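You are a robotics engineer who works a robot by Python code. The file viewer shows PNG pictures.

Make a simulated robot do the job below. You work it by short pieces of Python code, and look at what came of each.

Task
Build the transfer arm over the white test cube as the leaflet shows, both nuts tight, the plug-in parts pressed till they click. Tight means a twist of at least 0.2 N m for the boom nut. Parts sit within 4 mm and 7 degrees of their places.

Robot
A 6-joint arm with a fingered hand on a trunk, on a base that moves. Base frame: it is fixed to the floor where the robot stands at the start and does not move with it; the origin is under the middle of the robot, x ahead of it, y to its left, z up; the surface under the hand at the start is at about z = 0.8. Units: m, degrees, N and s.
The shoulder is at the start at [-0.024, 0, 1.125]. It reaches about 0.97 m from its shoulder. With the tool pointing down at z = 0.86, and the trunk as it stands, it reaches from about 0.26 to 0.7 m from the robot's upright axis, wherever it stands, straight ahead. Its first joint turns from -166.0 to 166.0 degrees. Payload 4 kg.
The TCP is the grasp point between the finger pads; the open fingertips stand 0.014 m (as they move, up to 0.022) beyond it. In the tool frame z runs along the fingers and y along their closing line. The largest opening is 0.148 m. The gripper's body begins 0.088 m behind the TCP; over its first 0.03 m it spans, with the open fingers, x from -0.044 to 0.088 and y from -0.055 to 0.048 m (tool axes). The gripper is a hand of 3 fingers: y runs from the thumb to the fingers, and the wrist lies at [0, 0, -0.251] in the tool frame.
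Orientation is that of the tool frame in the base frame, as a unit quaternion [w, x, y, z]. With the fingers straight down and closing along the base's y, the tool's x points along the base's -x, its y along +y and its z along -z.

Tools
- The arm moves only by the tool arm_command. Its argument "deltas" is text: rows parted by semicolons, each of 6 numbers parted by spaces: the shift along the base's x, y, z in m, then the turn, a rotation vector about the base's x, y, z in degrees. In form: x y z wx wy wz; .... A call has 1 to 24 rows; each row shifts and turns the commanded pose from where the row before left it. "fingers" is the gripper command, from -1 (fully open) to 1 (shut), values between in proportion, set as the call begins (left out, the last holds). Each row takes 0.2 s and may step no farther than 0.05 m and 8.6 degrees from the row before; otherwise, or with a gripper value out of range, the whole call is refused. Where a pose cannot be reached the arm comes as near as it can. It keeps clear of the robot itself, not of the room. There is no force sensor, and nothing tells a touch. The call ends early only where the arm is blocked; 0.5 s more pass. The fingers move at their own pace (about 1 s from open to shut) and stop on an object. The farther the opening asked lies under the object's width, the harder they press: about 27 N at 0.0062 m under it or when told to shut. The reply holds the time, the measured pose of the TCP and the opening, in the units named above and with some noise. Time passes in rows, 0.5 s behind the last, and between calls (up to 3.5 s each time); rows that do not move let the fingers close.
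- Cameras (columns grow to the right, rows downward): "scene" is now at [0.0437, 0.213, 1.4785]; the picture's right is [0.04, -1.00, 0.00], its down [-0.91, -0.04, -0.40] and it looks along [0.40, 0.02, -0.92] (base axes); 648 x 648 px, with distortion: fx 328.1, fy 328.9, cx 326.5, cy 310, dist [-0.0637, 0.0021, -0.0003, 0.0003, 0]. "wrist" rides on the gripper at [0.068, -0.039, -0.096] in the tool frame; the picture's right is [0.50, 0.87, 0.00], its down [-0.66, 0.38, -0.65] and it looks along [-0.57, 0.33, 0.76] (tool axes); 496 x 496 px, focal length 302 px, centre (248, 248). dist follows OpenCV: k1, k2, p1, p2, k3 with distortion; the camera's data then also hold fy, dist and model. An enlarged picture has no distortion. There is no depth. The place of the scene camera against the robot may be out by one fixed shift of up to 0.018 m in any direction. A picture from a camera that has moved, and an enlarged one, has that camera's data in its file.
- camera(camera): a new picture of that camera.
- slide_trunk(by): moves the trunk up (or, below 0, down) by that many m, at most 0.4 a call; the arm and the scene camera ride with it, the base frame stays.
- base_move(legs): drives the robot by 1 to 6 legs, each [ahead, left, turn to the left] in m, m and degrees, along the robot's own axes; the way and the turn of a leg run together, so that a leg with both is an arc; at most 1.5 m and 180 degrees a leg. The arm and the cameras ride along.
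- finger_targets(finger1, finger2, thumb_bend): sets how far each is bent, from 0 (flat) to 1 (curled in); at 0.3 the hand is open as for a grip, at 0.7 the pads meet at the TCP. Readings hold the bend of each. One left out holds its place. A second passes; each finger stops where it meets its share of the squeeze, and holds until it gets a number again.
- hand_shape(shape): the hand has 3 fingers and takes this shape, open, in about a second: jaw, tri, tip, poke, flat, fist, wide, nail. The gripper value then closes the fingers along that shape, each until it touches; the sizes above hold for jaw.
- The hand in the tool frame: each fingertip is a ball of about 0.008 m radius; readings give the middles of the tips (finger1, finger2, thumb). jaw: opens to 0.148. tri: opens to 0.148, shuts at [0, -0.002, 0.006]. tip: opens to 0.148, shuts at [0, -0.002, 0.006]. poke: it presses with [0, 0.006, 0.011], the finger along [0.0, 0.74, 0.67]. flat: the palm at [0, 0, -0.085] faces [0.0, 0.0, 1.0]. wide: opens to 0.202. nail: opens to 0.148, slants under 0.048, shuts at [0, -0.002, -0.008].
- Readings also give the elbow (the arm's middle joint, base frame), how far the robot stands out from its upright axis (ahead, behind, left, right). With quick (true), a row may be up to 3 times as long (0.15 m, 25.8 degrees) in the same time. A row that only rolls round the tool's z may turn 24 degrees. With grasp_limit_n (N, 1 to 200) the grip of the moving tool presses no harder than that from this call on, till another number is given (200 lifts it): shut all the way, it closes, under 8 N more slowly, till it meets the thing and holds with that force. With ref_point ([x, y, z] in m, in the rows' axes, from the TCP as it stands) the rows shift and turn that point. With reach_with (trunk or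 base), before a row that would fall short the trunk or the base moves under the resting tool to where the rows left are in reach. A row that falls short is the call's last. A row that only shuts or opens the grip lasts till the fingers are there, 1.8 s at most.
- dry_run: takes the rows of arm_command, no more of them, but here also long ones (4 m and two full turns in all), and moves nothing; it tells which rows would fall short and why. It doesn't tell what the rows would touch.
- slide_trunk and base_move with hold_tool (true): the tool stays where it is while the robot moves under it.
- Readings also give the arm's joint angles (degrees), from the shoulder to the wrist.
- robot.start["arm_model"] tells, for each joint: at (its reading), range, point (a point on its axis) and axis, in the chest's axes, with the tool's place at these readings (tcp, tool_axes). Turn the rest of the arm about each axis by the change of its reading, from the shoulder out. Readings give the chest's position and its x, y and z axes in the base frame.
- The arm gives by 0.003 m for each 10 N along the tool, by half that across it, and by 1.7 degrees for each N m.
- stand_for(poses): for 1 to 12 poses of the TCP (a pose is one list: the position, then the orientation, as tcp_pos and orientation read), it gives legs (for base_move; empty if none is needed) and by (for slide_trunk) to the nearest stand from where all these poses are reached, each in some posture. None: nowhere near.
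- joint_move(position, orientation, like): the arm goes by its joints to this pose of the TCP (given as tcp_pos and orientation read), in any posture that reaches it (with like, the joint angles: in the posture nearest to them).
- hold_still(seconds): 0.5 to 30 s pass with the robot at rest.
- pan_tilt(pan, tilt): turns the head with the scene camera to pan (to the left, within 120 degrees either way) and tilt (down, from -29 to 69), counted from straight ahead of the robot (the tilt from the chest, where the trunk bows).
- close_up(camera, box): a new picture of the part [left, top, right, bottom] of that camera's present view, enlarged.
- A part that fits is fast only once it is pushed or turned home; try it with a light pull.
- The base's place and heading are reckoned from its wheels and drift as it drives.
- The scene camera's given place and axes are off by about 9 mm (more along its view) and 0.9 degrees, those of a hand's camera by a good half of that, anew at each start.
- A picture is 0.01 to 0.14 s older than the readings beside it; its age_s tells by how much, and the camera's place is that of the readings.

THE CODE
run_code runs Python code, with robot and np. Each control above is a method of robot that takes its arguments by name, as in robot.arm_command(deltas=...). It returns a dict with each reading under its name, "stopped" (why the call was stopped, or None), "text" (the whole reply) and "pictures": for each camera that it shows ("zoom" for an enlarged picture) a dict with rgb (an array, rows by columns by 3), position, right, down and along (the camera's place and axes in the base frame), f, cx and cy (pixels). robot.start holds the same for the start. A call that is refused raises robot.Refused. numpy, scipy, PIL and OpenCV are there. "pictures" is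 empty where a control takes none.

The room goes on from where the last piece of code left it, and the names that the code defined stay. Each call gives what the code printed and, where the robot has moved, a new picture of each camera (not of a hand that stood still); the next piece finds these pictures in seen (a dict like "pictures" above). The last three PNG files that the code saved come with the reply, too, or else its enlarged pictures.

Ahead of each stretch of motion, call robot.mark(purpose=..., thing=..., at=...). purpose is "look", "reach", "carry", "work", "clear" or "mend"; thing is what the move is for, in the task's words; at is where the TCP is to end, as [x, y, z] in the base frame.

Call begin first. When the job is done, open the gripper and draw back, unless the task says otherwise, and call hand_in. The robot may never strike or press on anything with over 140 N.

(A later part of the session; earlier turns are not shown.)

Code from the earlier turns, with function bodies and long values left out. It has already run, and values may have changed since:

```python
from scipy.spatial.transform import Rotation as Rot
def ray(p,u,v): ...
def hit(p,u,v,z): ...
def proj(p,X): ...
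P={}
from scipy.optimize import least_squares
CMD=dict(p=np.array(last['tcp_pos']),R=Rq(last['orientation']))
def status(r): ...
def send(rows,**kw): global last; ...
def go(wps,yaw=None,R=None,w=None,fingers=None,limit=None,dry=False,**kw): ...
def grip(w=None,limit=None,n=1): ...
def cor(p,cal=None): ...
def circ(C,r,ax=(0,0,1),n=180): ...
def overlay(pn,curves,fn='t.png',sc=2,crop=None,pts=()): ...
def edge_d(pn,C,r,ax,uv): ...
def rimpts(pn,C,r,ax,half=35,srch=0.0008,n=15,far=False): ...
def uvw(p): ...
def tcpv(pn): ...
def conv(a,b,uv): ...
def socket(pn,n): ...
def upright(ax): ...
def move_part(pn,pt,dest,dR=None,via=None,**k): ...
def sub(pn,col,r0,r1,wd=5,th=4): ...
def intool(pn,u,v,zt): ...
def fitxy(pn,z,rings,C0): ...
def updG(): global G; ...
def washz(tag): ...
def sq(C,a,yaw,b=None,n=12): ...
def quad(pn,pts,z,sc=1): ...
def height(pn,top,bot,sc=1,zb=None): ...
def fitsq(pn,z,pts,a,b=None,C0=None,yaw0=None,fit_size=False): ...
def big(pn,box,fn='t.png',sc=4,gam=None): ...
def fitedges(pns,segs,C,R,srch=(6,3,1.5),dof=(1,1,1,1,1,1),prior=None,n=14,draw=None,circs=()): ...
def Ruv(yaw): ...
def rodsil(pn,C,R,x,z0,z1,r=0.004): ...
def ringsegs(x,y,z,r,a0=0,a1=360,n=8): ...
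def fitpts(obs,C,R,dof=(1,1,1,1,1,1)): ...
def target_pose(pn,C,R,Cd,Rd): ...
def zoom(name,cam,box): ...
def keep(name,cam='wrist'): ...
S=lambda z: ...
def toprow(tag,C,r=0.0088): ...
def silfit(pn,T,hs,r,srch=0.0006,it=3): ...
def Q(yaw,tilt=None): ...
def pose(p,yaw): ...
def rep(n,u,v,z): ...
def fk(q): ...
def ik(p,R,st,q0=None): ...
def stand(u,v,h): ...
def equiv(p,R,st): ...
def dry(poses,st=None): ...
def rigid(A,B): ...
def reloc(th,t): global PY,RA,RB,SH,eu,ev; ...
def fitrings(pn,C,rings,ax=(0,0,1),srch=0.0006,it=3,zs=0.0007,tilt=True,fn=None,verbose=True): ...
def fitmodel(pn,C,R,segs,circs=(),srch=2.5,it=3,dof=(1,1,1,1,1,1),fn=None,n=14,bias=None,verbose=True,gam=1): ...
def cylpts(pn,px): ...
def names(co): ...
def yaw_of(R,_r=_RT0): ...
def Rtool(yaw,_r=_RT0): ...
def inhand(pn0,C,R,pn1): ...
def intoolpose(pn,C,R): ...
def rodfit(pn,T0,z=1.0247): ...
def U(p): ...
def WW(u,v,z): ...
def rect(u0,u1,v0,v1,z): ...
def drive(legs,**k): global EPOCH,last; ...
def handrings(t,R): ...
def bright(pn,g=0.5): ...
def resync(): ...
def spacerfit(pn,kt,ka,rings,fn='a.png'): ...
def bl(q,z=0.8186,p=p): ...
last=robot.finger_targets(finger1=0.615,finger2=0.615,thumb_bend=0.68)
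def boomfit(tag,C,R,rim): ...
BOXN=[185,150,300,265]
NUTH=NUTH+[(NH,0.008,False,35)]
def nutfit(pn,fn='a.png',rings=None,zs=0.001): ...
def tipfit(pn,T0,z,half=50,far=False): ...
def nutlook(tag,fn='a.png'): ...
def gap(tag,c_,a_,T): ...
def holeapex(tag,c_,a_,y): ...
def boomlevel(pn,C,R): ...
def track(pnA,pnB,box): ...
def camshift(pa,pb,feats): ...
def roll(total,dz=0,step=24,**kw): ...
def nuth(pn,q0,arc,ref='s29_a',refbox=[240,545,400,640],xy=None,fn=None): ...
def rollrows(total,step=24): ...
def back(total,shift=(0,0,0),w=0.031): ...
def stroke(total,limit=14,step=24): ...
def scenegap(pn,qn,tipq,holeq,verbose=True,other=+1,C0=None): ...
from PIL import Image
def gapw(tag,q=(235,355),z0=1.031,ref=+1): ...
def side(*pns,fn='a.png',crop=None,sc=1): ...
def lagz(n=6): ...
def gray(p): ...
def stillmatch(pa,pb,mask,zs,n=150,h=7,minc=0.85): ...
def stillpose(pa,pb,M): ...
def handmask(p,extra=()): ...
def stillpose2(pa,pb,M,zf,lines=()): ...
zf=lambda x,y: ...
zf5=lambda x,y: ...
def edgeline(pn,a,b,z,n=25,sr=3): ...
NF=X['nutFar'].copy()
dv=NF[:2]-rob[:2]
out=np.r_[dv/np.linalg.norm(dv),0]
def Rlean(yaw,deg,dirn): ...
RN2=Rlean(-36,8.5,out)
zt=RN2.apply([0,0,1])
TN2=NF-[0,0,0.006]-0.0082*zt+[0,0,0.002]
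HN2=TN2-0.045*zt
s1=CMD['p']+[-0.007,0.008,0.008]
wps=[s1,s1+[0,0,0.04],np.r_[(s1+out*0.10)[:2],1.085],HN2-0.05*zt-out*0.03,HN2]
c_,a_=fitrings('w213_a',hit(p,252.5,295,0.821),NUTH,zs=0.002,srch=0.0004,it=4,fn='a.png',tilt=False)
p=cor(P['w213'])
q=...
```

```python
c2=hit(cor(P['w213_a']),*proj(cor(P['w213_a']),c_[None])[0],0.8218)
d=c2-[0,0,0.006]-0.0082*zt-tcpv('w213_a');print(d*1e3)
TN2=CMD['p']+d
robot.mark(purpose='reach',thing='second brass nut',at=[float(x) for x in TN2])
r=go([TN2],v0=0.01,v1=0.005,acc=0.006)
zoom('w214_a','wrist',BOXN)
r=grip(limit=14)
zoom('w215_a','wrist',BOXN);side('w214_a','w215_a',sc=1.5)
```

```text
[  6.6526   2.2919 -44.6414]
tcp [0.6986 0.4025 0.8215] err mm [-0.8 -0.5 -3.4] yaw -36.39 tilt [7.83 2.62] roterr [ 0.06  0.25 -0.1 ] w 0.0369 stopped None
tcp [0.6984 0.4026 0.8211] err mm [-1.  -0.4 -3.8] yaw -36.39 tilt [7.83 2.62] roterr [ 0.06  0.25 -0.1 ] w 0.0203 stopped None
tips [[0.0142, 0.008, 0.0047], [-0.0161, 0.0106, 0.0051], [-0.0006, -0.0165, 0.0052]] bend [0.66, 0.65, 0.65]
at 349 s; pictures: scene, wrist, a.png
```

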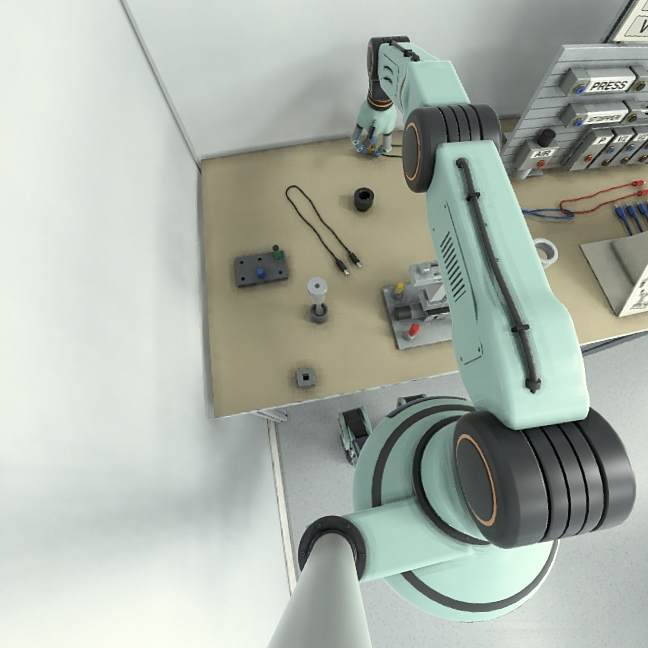

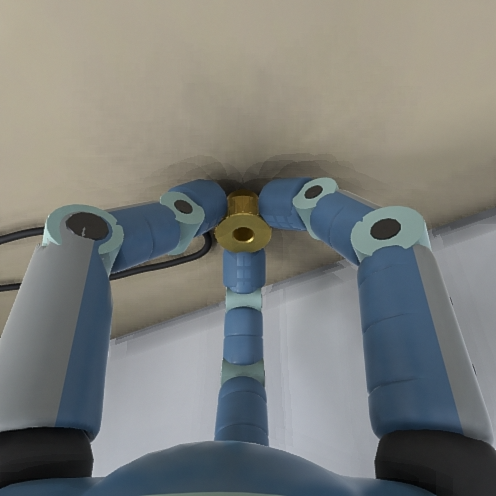

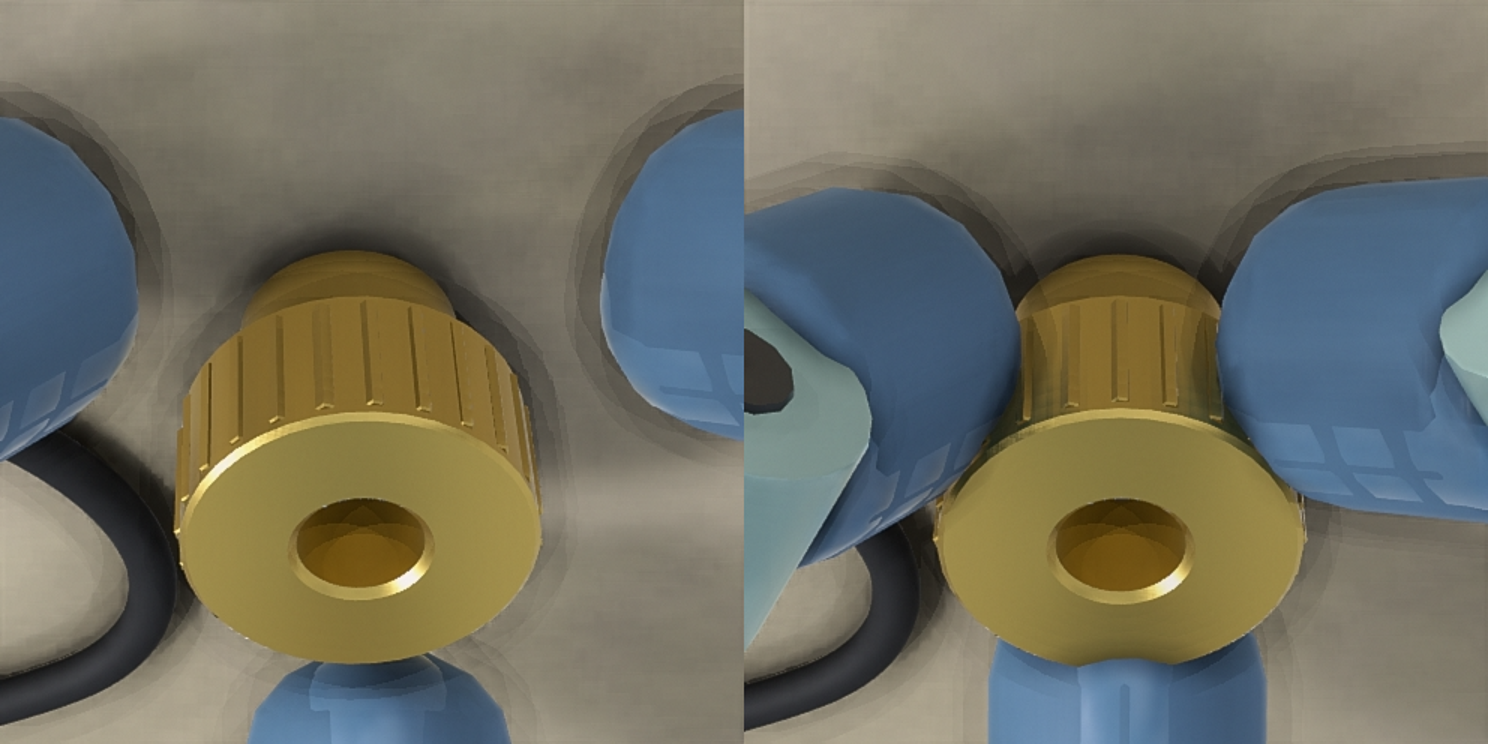

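```python
def nutin(pn,q,tilt0=None,fn='a.png',zt_=0.0005):
    p=cor(P[pn]);Rt=P[pn]['Rt'];T=tcpv(pn);n=Rt.apply([0,0,1]);d=ray(p,*q);C0=p['position']+d*((T+n*zt_-p['position'])@n)/(d@n)
    ax=Rt.apply(tilt0) if tilt0 is not None else np.array([0,0,1.])
    c,a=fitrings(pn,C0,NH2,ax=ax,zs=0.0012,srch=0.0006,it=5,fn=fn)
    ct,at=Rt.inv().apply(c-T),Rt.inv().apply(a);print('in tool',np.round(ct*1e3,2),np.round(np.degrees(at[:2]),2));return ct,at
NH2=[(0.0006,0.012,True,85),(0.0,0.0114,False,45),(0.0006,0.0042,True,80),(0.012,0.012,False,22),(0.02188,0.008,False,35)]
nt2,na2=nutin('w215_a',(251,359))
```

```text
C [0.6963 0.4035 0.8253] tilt [ 0.96 -2.16] mad px 1.07 bottom [0.6959 0.4044 0.8034]
in tool [ 2.27 -0.78 -1.95] [-6.9   5.56]
at 349 s; pictures: a.png
```

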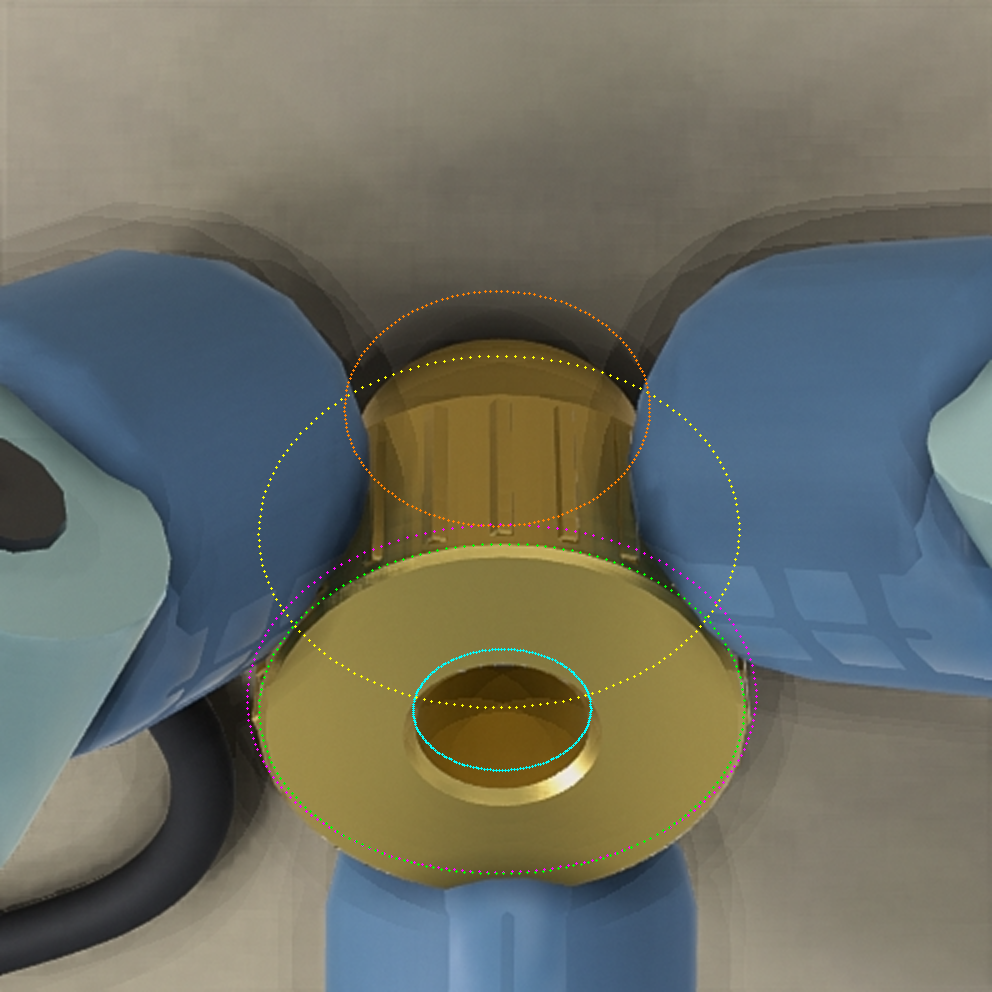

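```python
import io,contextlib
def edgescore(pn,C,ax,rings):
    f=[]
    for h,r,far,hf in rings:
        E=rimpts(pn,C-ax*h,r,ax,half=hf,srch=0.0004,n=11,far=far);f.append(np.mean(np.minimum(abs(edge_d(pn,C-ax*h,r,ax,E)),1.5)))
    return np.mean(f)
def nutin(pn,q,tilts=((0,0),),fn='a.png',zts=(0.0,0.0015),dq=(-3,0,3),rings=None):
    rings=rings or NH2
    p=cor(P[pn]);Rt=P[pn]['Rt'];T=tcpv(pn);n=Rt.apply([0,0,1]);best=(9,)
    for zt_ in zts:
      for dy in dq:
        for tl in tilts:
            d=ray(p,q[0],q[1]+dy);C0=p['position']+d*((T+n*zt_-p['position'])@n)/(d@n);ax=Rt.apply(np.r_[np.radians(tl),-1]);ax/=np.linalg.norm(ax)
            c,a=fitrings(pn,C0,rings,ax=ax,zs=0.0012,srch=0.0005,it=4,verbose=False);s=edgescore(pn,c,a,rings)
            if s<best[0]:best=(s,c,a)
    s,c,a=best;overlay(pn,[circ(c-a*h,r,a) for h,r,_,_ in rings],fn)
    ct,at=Rt.inv().apply(c-T),Rt.inv().apply(a);print('score %.2f'%s,'in tool',np.round(ct*1e3,2),np.round(np.degrees(at[:2]),2),'top',c,'lean',np.round(np.degrees(a[:2]),2));return ct,at
nt2,na2=nutin('w215_a',(252,364),tilts=((-7,4),(-5,3),(-3,2)))
```

```text
score 0.61 in tool [-0.94  0.98  1.4 ] [-3.58  3.24] top [0.7003 0.4032 0.8224] lean [-3.11 -2.1 ]
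at 349 s; pictures: a.png
```

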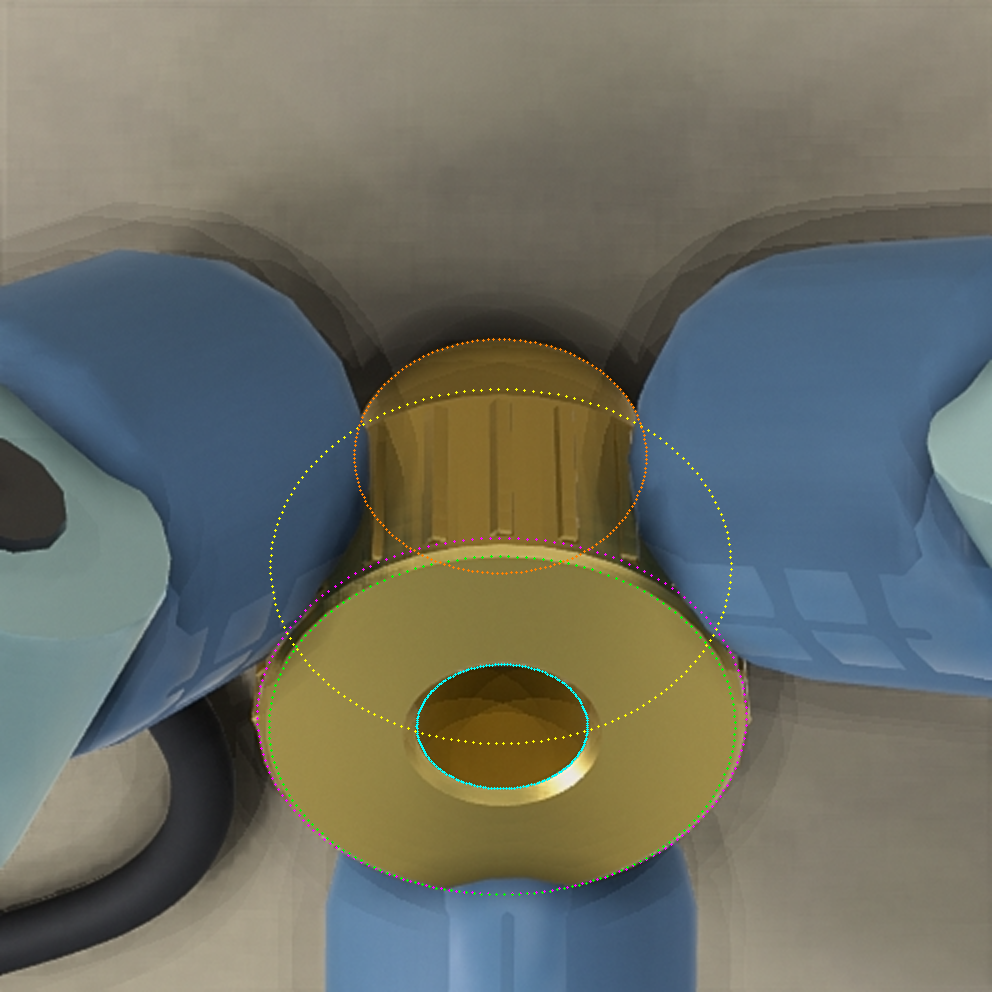

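```python
def upright(yaw,at):
    R_=Rtool(yaw);a=R_.apply(at);ax=np.cross(a,[0,0,1.]);return Rot.from_rotvec(ax/np.linalg.norm(ax)*np.arcsin(np.linalg.norm(ax)))*R_
RA2=np.array([0.2815,0.1843,1.025]);RT=upright(76,na2)
HA=RA2+[0,0,0.022+0.013]-RT.apply(nt2)+[0,0,0.001]
c0=CMD['p'].copy()
wps=[c0+[0,0,0.035]-out*0.008,np.r_[(HA+out*0.13)[:2],1.10],HA+[0,0,0.035],HA]
kw=dict(R=RT,rwin=(0.05,0.93),v0=0.008,v1=0.006,rad=[0.03,0.08,0.03],wmax=8.4)
go(wps,dry=True,**kw)
robot.mark(purpose='carry',thing='second brass nut',at=[float(x) for x in HA-[0,0,0.024]])
r=go(wps,**kw);print(r['joint angles'],r["joints allow a turn about the tool's z of"])
keep('w216');zoom('w216_a','wrist',BOXN);zoom('w216_b','wrist',[190,110,300,220]);zoom('w216_c','wrist',[160,0,380,220])
side('w216_a','w216_b',sc=1.5);Image.fromarray(P['w216_c']['rgb']).resize((992,992),Image.BICUBIC).save('b.png')
```

```text
21 would fall short: row 21 (row 21: joint 6 at its end (1 is at the shoulder); short by 0.005 m and 1.0 degrees; no clear posture reaches the last pose from here; it does with the base 0.071 m ahead and 0.071 to the left; it does with the tool turned by [-4.0, -15.0, -1.0] degrees about the base axes; with reach_with the robot looks for a place from which the rows are in reach)
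tcp [0.2818 0.1856 1.0637] err mm [-0.5  2.5  1.4] yaw 75.46 tilt [-2.27  3.31] roterr [-0.97  0.03 -0.45] w 0.0197 stopped None
[25.6, -10.9, 0.0, 132.9, 8.0, 53.8, -172.3] [340.0, 0.0]
at 353 s; pictures: scene, wrist, a.png, b.png
```

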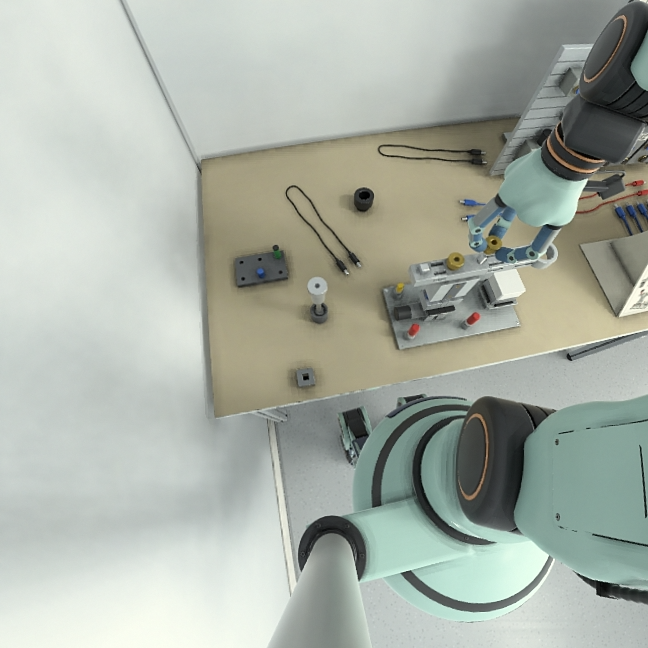

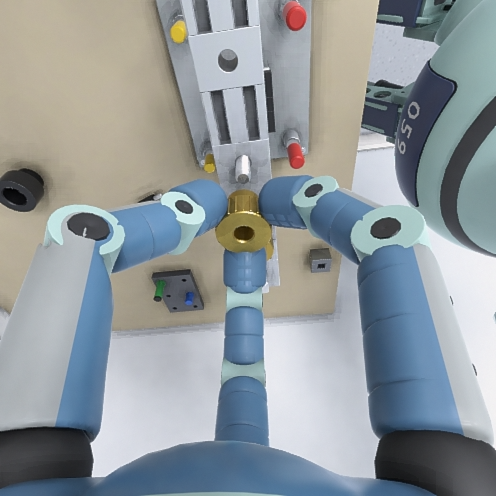

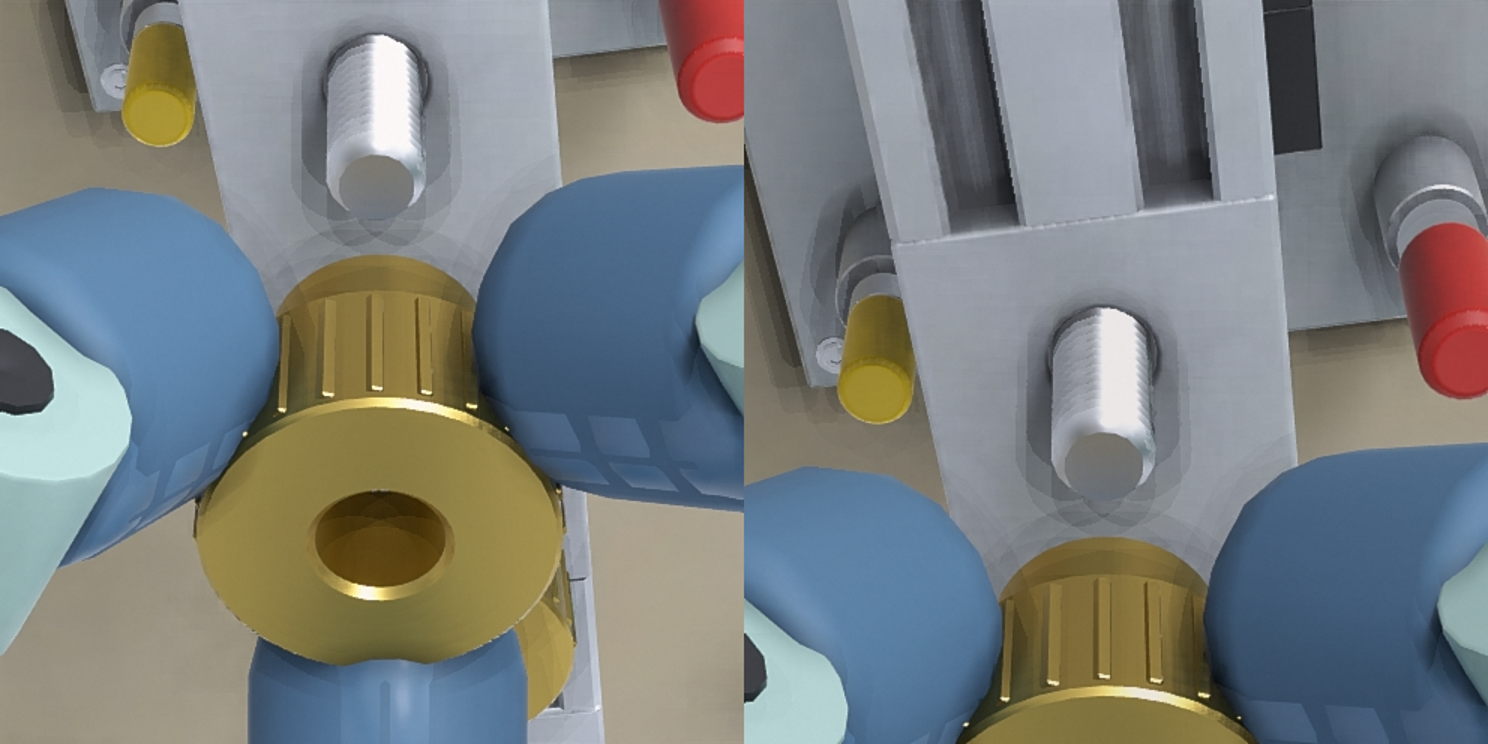

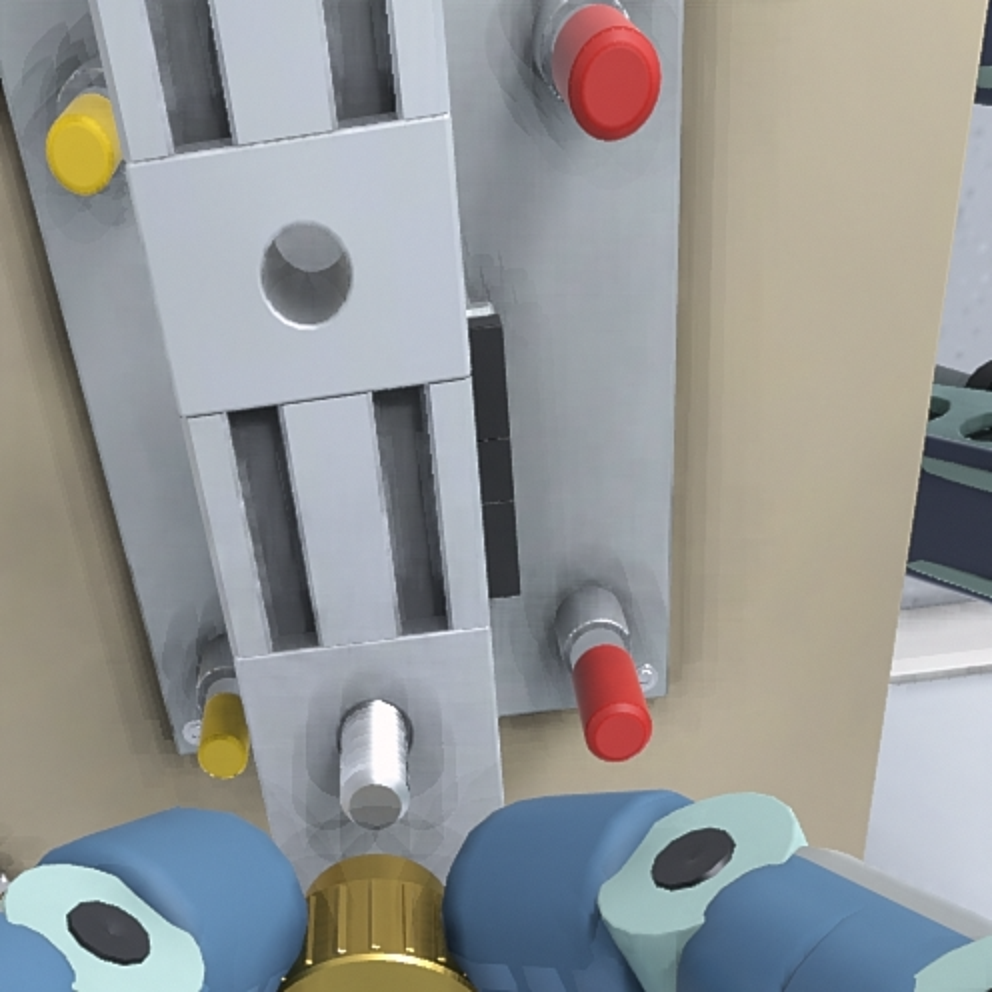

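```python
nt2,na2=nutin('w216_a',(253,360),tilts=((-4,3),(-2,2)))
segs3=[((0.02,0.015,0),(0.1,0.015,0)),((0.02,-0.015,0),(0.1,-0.015,0))];circs3=[((0.024,0,0),0.0047,(-80,80)),((0.073,0,0),0.0042,(0,360))]
p=cor(P['w216_c']);h3=hit(p,153,137.5,1.0087);print(uvw(h3))
C,R=fitmodel('w216_c',h3-0.073*Ruv(22).apply([1,0,0]),Ruv(22),segs3,circs3,dof=(1,1,1,0,0,1),srch=4,it=5,fn='b.png')
print('rod hole',C+R.apply([0.024,0,0]),'tcpv',tcpv('w216_a'),'CMD',CMD['p'])
```

```text
score 0.54 in tool [-0.37  0.92  1.38] [-2.09  2.08] top [0.2809 0.1851 1.0616] lean [ 0.8  -0.74]
[ 0.0754 -0.0026  1.0087]
w216_c C [0.272  0.205  1.0065] uv [ 1.99 -0.59] yaw 22.68 tilt [0. 0.] res [-0.4, 0.2, 0.2, -0.2]
rod hole [0.2812 0.1829 1.0065] tcpv [0.2817 0.1844 1.0629] CMD [0.2823 0.1831 1.0623]
at 353 s; pictures: a.png, b.png
```

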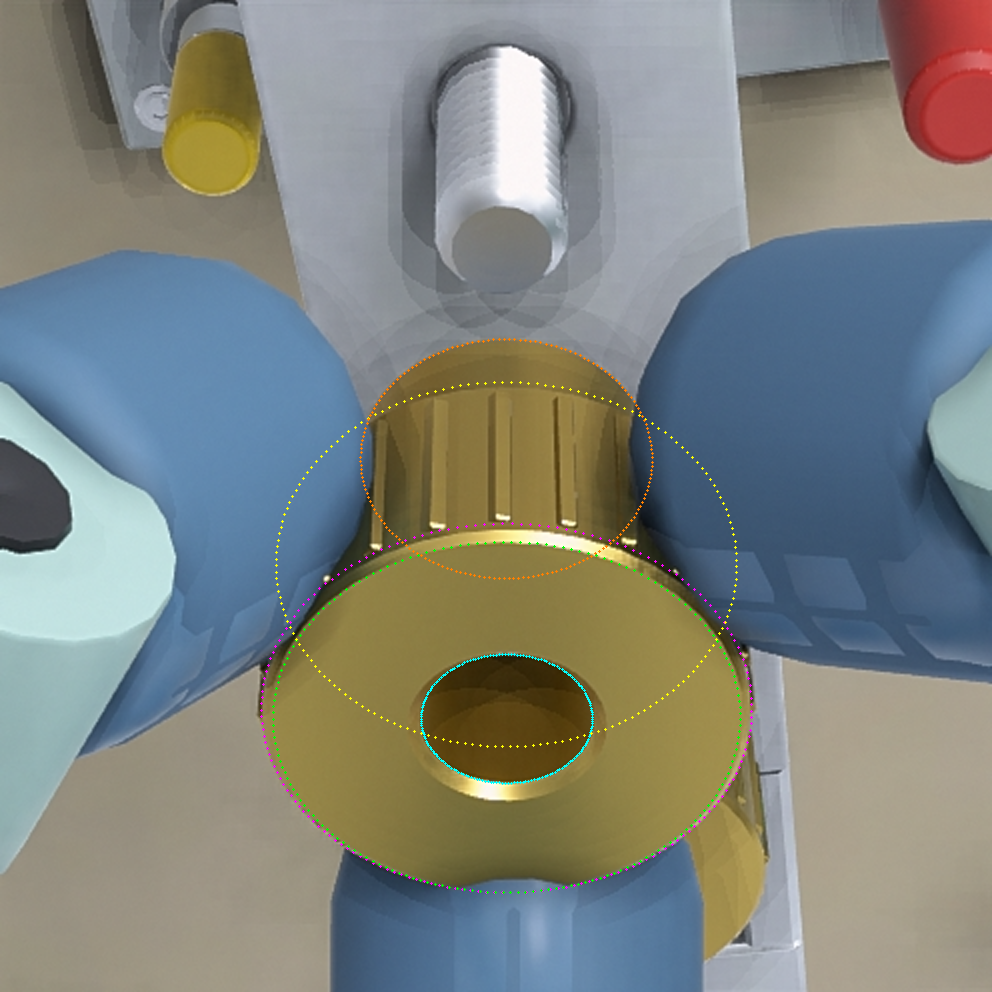

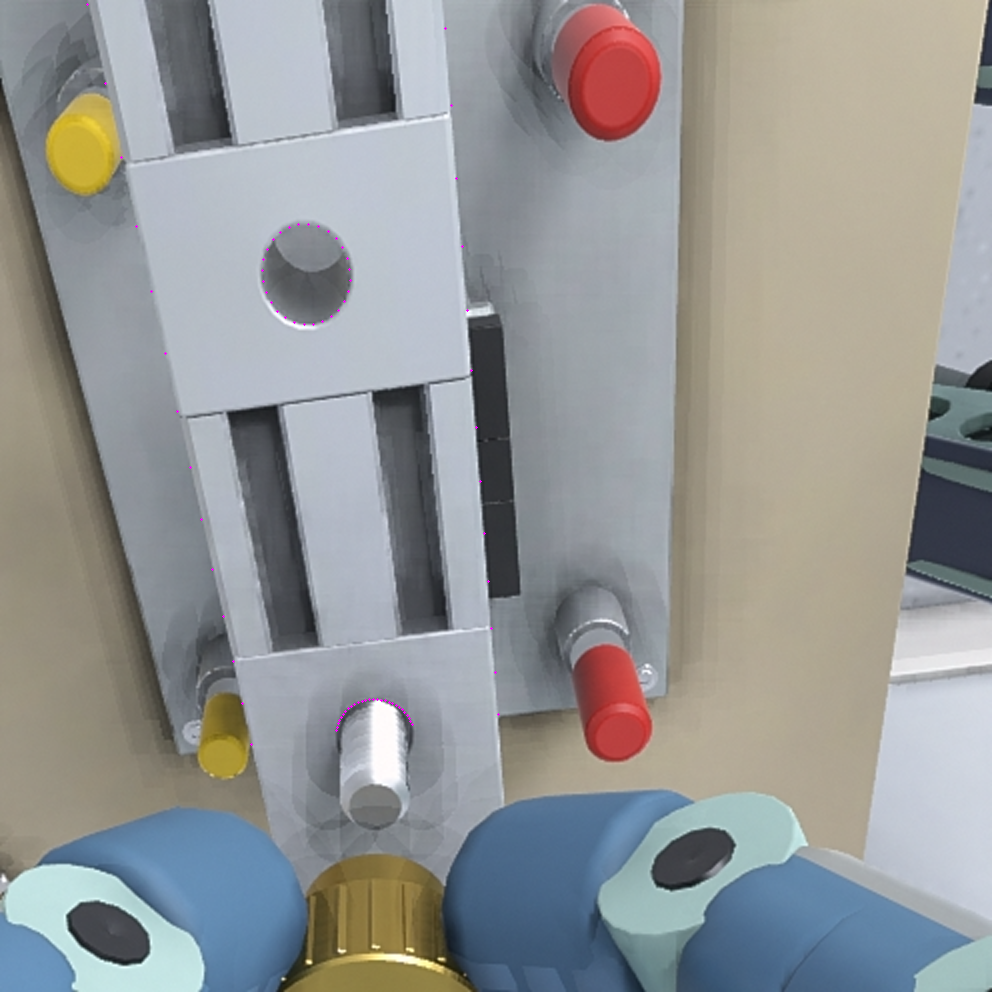

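```python
RT=upright(70,na2)
r=go([CMD['p']+[0,0,-0.005]],R=RT,v0=0.003,v1=0.003,wmax=4);print(r['joint angles'])
keep('w217');zoom('w217_a','wrist',BOXN);zoom('w217_c','wrist',[160,0,380,220])
nt2,na2=nutin('w217_a',(253,360),tilts=((-2,2),))
C,R=fitmodel('w217_c',C+[0,0,0.001],R,segs3,circs3,dof=(1,1,1,0,0,1),srch=8,it=6,fn='b.png')
pn='w217_a';Rt=P[pn]['Rt'];nb=tcpv(pn)+Rt.apply(nt2-0.022*na2);H=C+R.apply([0.024,0,0])
T=tipfit(pn,H,H[2]+0.0163,far=False)
print('hole-foot',(H-nb)*1e3,'tip-foot',(T-nb)*1e3,'tcpv-CMD',(tcpv(pn)-CMD['p'])*1e3)
```

```text
tcp [0.2819 0.1869 1.0596] err mm [-0.4  3.8  2.3] yaw 69.52 tilt [-1.21  1.95] roterr [-0.74 -0.01 -0.45] w 0.0193 stopped None
[24.3, -11.0, 0.0, 133.9, 6.5, 51.7, -164.0]
score 0.57 in tool [-0.73  1.04  1.51] [-2.89  2.47] top [0.2813 0.1856 1.0566] lean [-0.04  1.63]
w217_c C [0.2708 0.2032 1.0092] uv [ 3.23 -2.4 ] yaw 23.12 tilt [0. 0.] res [-0.7, 0.2, 0.2, -0.2]
hole-foot [ -1.0969  -3.831  -25.3865] tip-foot [-1.784  -4.517  -9.0865] tcpv-CMD [-0.1972  1.3786  0.7881]
at 354 s; pictures: scene, wrist, a.png, b.png
```

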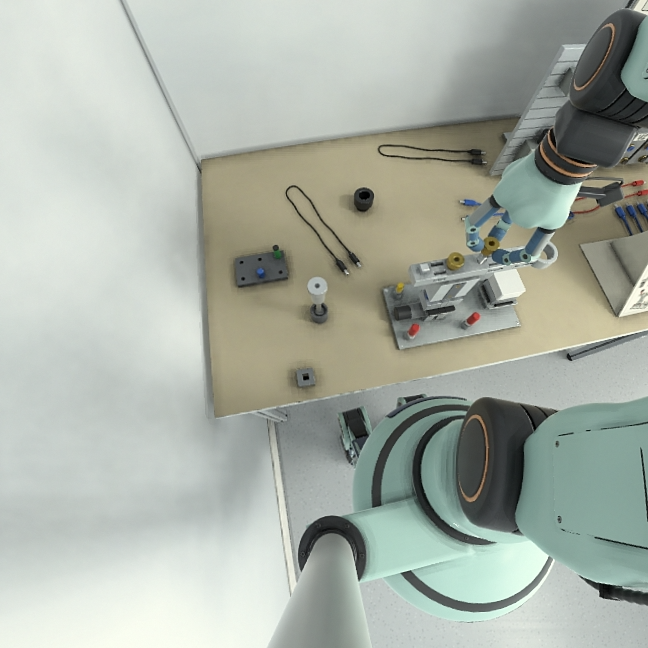

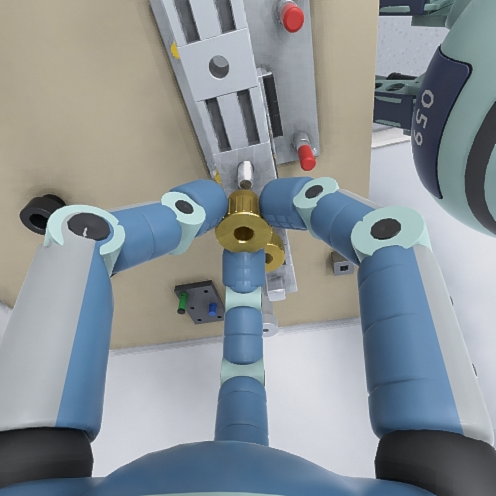

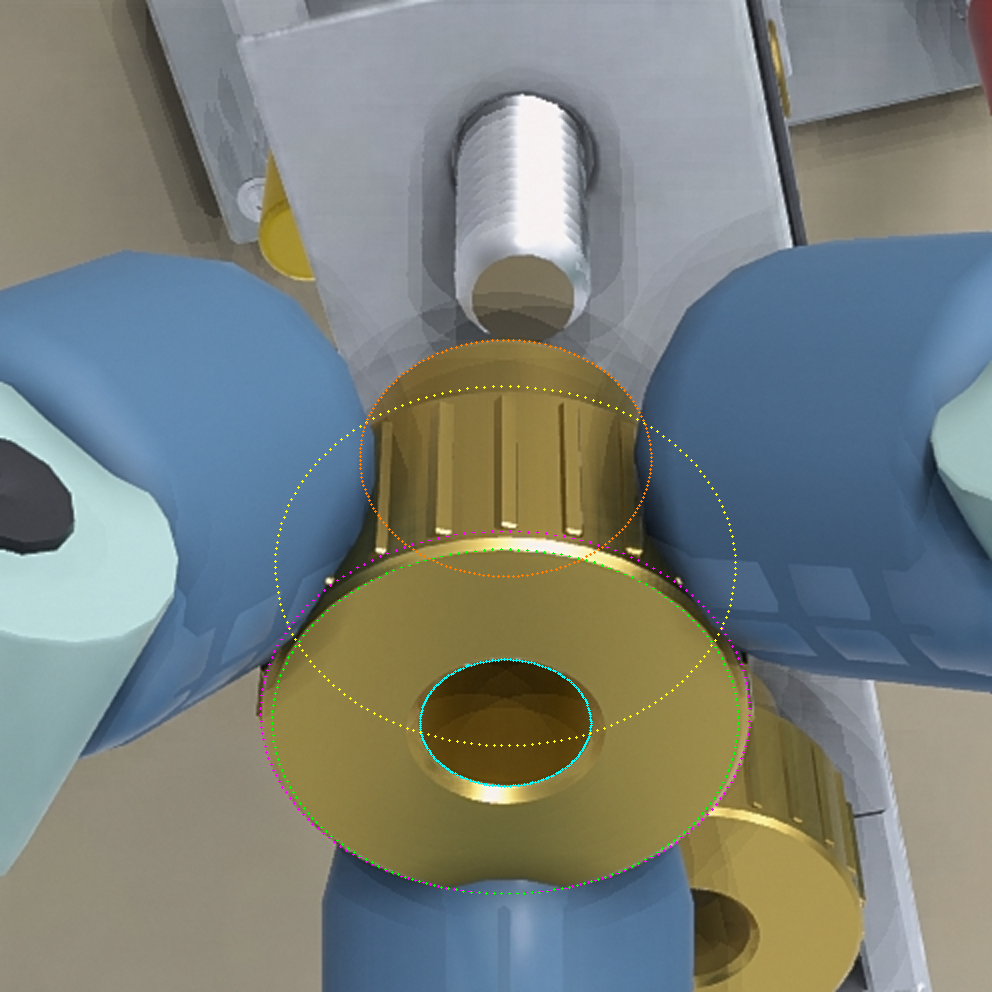

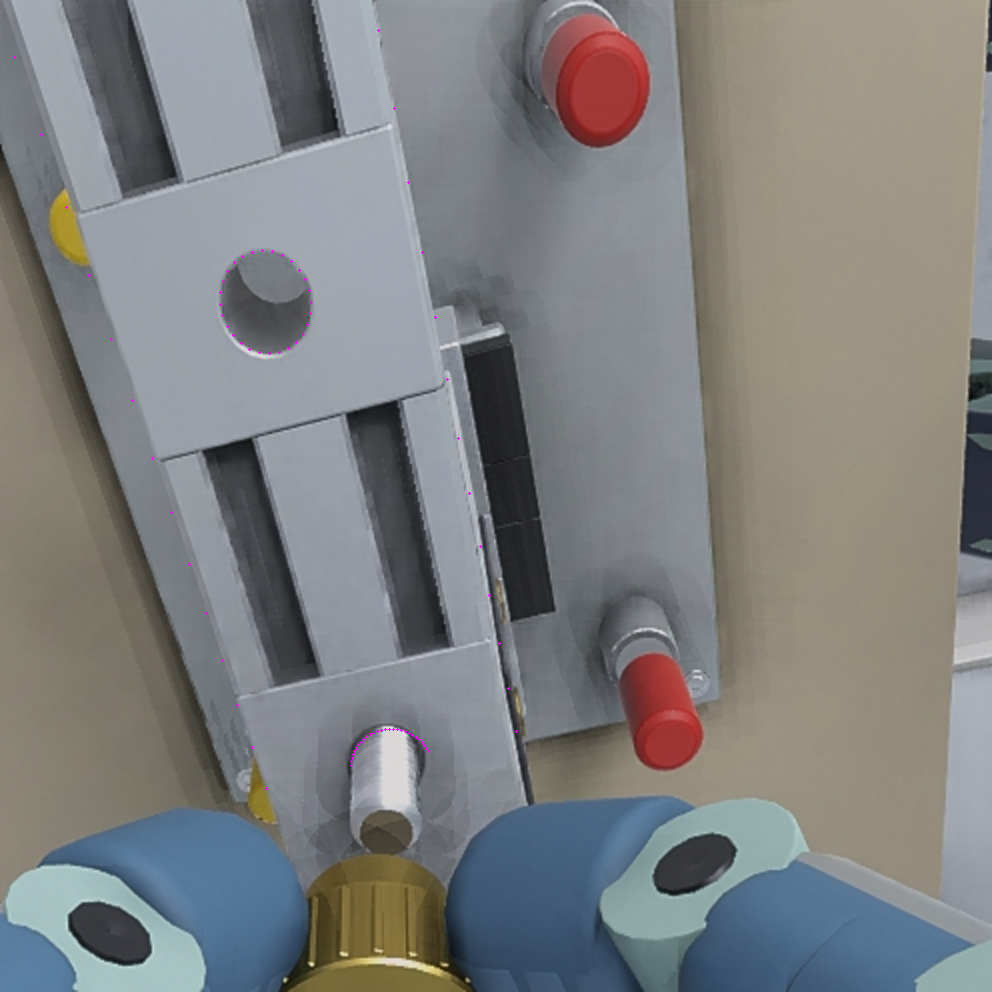

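```python
CMD['p']=CMD['p']+[-0.0003,0.0031,0.0038];CMD['R']=Rot.from_rotvec(np.radians([-0.85,0,-0.45]))*CMD['R'];status(last)
segs4=[((0.018,0.015,0),(0.039,0.015,0)),((0.018,-0.015,0),(0.039,-0.015,0)),((0.061,0.015,0),(0.085,0.015,0)),((0.061,-0.015,0),(0.085,-0.015,0))]
for tag,q in (('w216',(153,137.5)),('w217',(133,151))):
    p=cor(P[tag+'_c']);zz=1.0087+(tcpv(tag+'_c')[2]-(1.0651 if tag=='w216' else 1.0601));h3=hit(p,*q,zz)
    C,R=fitmodel(tag+'_c',h3-0.073*Ruv(22.5).apply([1,0,0]),Ruv(22.5),segs4,circs3,dof=(1,1,1,0,0,1),srch=3,it=5,fn='b.png')
    pn=tag+'_a';Rt=P[pn]['Rt'];nb=tcpv(pn)+Rt.apply(nt2-0.022*na2);H=C+R.apply([0.024,0,0])
    T=tipfit(pn,H,H[2]+0.0163,far=False)
    print('hole-foot',(H-nb)*1e3,'tip-foot',(T-nb)*1e3)
overlay(pn,[circ(T,0.0031),circ(H,0.0047),circ(T-[0,0,0.001],0.004)],'a.png')
```

```text
tcp [0.2819 0.1869 1.0596] err mm [-0.1  0.7 -1.5] yaw 69.52 tilt [-1.21  1.95] roterr [ 0.11 -0.01  0.  ] w 0.0193 stopped None
w216_c C [0.272  0.2051 1.0062] uv [ 1.91 -0.53] yaw 22.65 tilt [0. 0.] res [-0.0, 0.1, -1.4, 0.4, 0.3, -0.3]
hole-foot [  0.6439  -2.4486 -33.2887] tip-foot [  0.7176  -2.4097 -16.9887]
w217_c C [0.2713 0.2037 1.0075] uv [ 2.89 -1.75] yaw 22.65 tilt [0. 0.] res [-0.2, -0.1, -0.9, 0.1, 0.3, -0.4]
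hole-foot [ -0.8185  -3.3342 -27.1378] tip-foot [ -0.5015  -3.4878 -10.8378]
at 354 s; pictures: b.png, a.png
```

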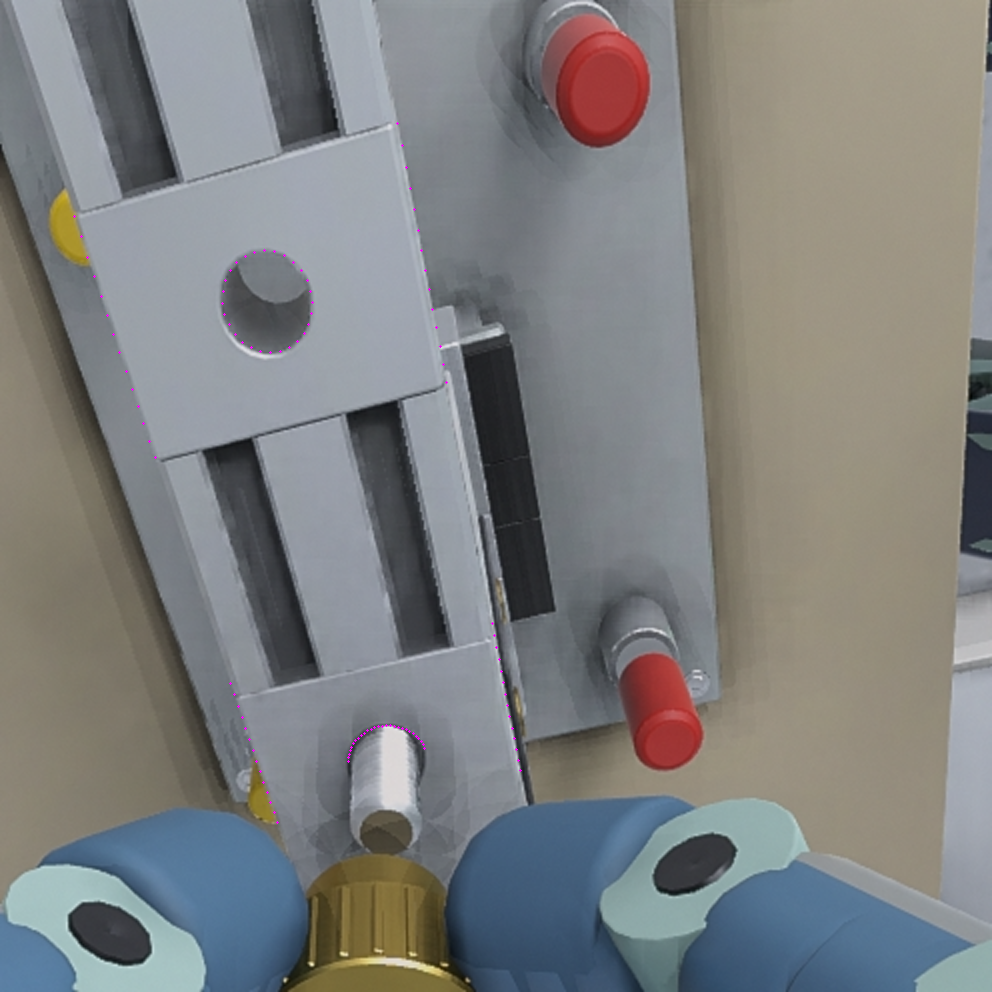

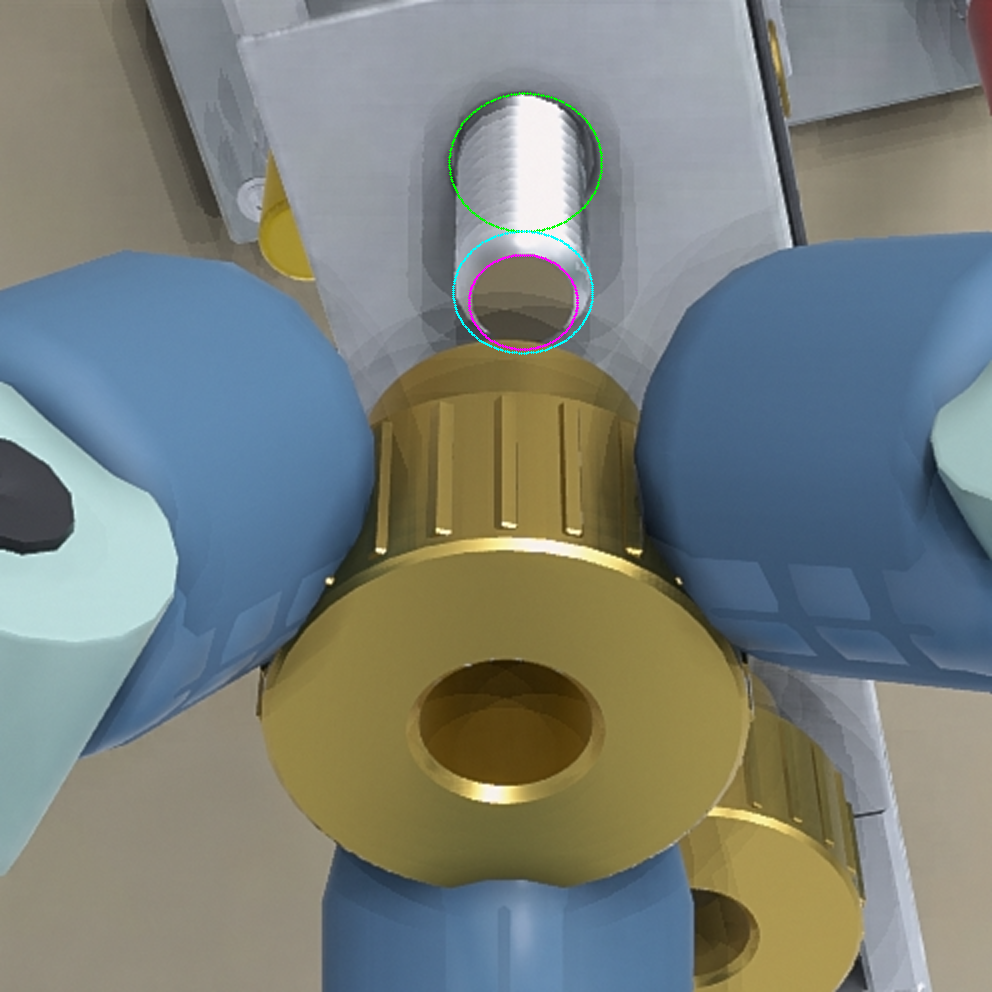

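```python
zoom('s45_a','scene',[462,222,522,282]);Image.fromarray(P['s45_a']['rgb']).resize((972,972),Image.BICUBIC).save('a.png')
```

```text
at 354 s; pictures: a.png
```

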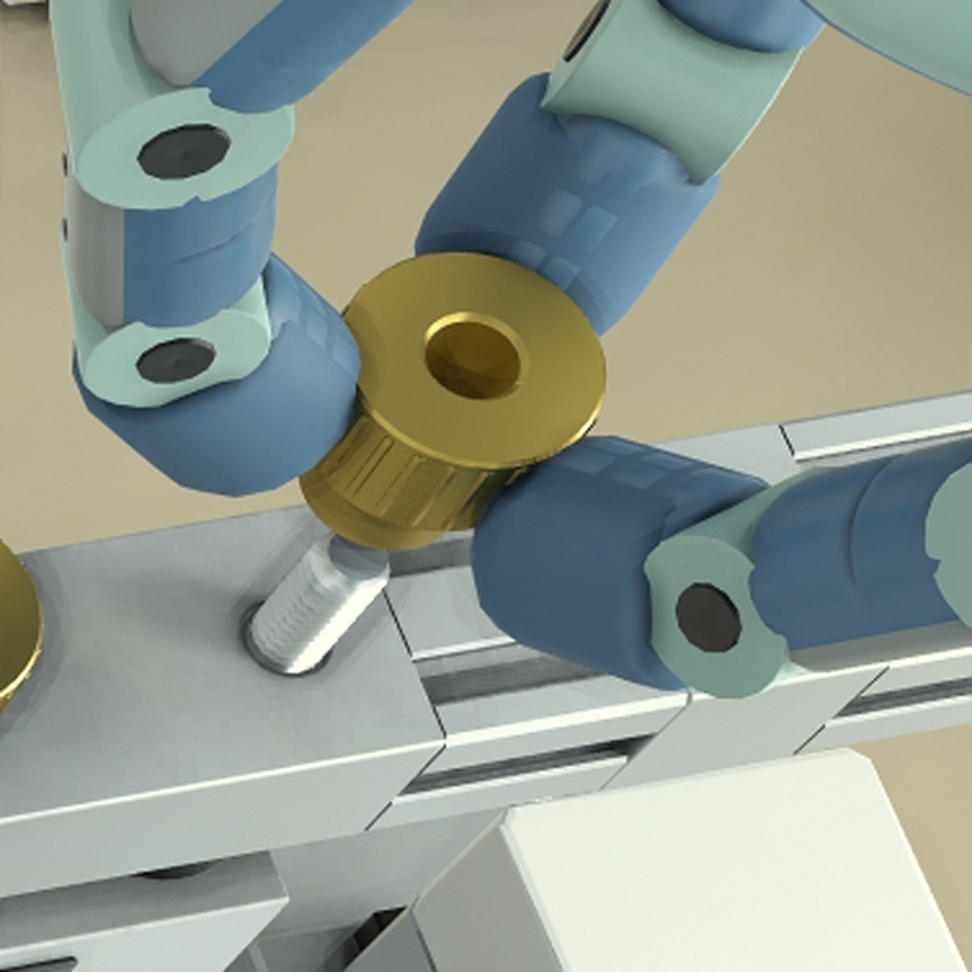

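```python
ps=cor(P['s45_a']);pw=cor(P['w217_a']);Rt=P['w217_a']['Rt'];top=tcpv('w217_a')+Rt.apply(nt2)
uS_top=np.array([476.5,356.5])/1.5;uS_tip=np.array([359,556])/1.5;uS_hole=np.array([288,635])/1.5
uW_tip=np.array([523,299])/2;uW_hole=np.array([525,162])/2
def rel2(ps,uS0,pw,X0,uS,uW):
    """a point from two views; the head view is pinned to the known point X0"""
    sh=proj(ps,X0[None])[0]-uS0
    s=least_squares(lambda x:np.r_[(proj(ps,x[None])[0]-sh-uS)/1.0,(proj(pw,x[None])[0]-uW)],X0-[0,0,0.03],x_scale=1e-3)
    return s.x,s.fun
nb=tcpv('w217_a')+Rt.apply(nt2-0.022*na2)
for nm,a,b in (('tip',uS_tip,uW_tip),('hole',uS_hole,uW_hole)):
    x,f=rel2(ps,uS_top,pw,top,a,b);print(nm,(x-nb)*1e3,np.round(f,1))
```

```text
tip [ -0.6873  -3.3014 -11.6273] [-0.7 -1.4  1.  -0.6]
hole [ -0.8701  -3.2154 -27.5301] [-0.1 -0.2  0.2 -0.1]
at 354 s; pictures: none, as the robot has not moved
```

```python
RT=upright(70,na2);ft=nt2-0.022*na2
d=np.array([-0.00075,-0.00325,0])+CMD['R'].apply(ft)-RT.apply(ft);rv=np.degrees((RT*CMD['R'].inv()).as_rotvec());print(d*1e3,rv)
robot.mark(purpose='carry',thing='second brass nut',at=[float(x) for x in CMD['p']+d-[0,0,0.0225]])
rows=[list(d*0.6+[0,0,-0.003])+list(rv*0.6),list(d*0.4+[0,0,-0.004])+list(rv*0.4)]+[[0,0,z,0,0,0] for z in (-0.003,-0.003,-0.0025,-0.002)]
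r=send(rows)
zoom('w218_a','wrist',BOXN);zoom('w218_c','wrist',[160,0,380,220]);zoom('s46_a','scene',[462,222,522,282])
side('w217_a','w218_a',sc=1.5,fn='c.png');side('s45_a','s46_a',fn='b.png',sc=1.2)
nutin('w218_a',(253,360),tilts=((-2,2),))
```

```text
[-0.7086 -3.9508 -0.0246] [1.727  0.0866 0.4419]
tcp [0.2811 0.1819 1.0413] err mm [-0.2 -0.3 -2.2] yaw 70.06 tilt [-1.66  3.17] roterr [-0.38  0.33  0.13] w 0.0192 stopped None
score 0.64 in tool [-0.84  1.15  1.63] [-2.98  2.58] top [0.2801 0.1837 1.0414] lean [0.23 0.34]
at 355 s; pictures: scene, wrist, c.png, b.png, a.png
```

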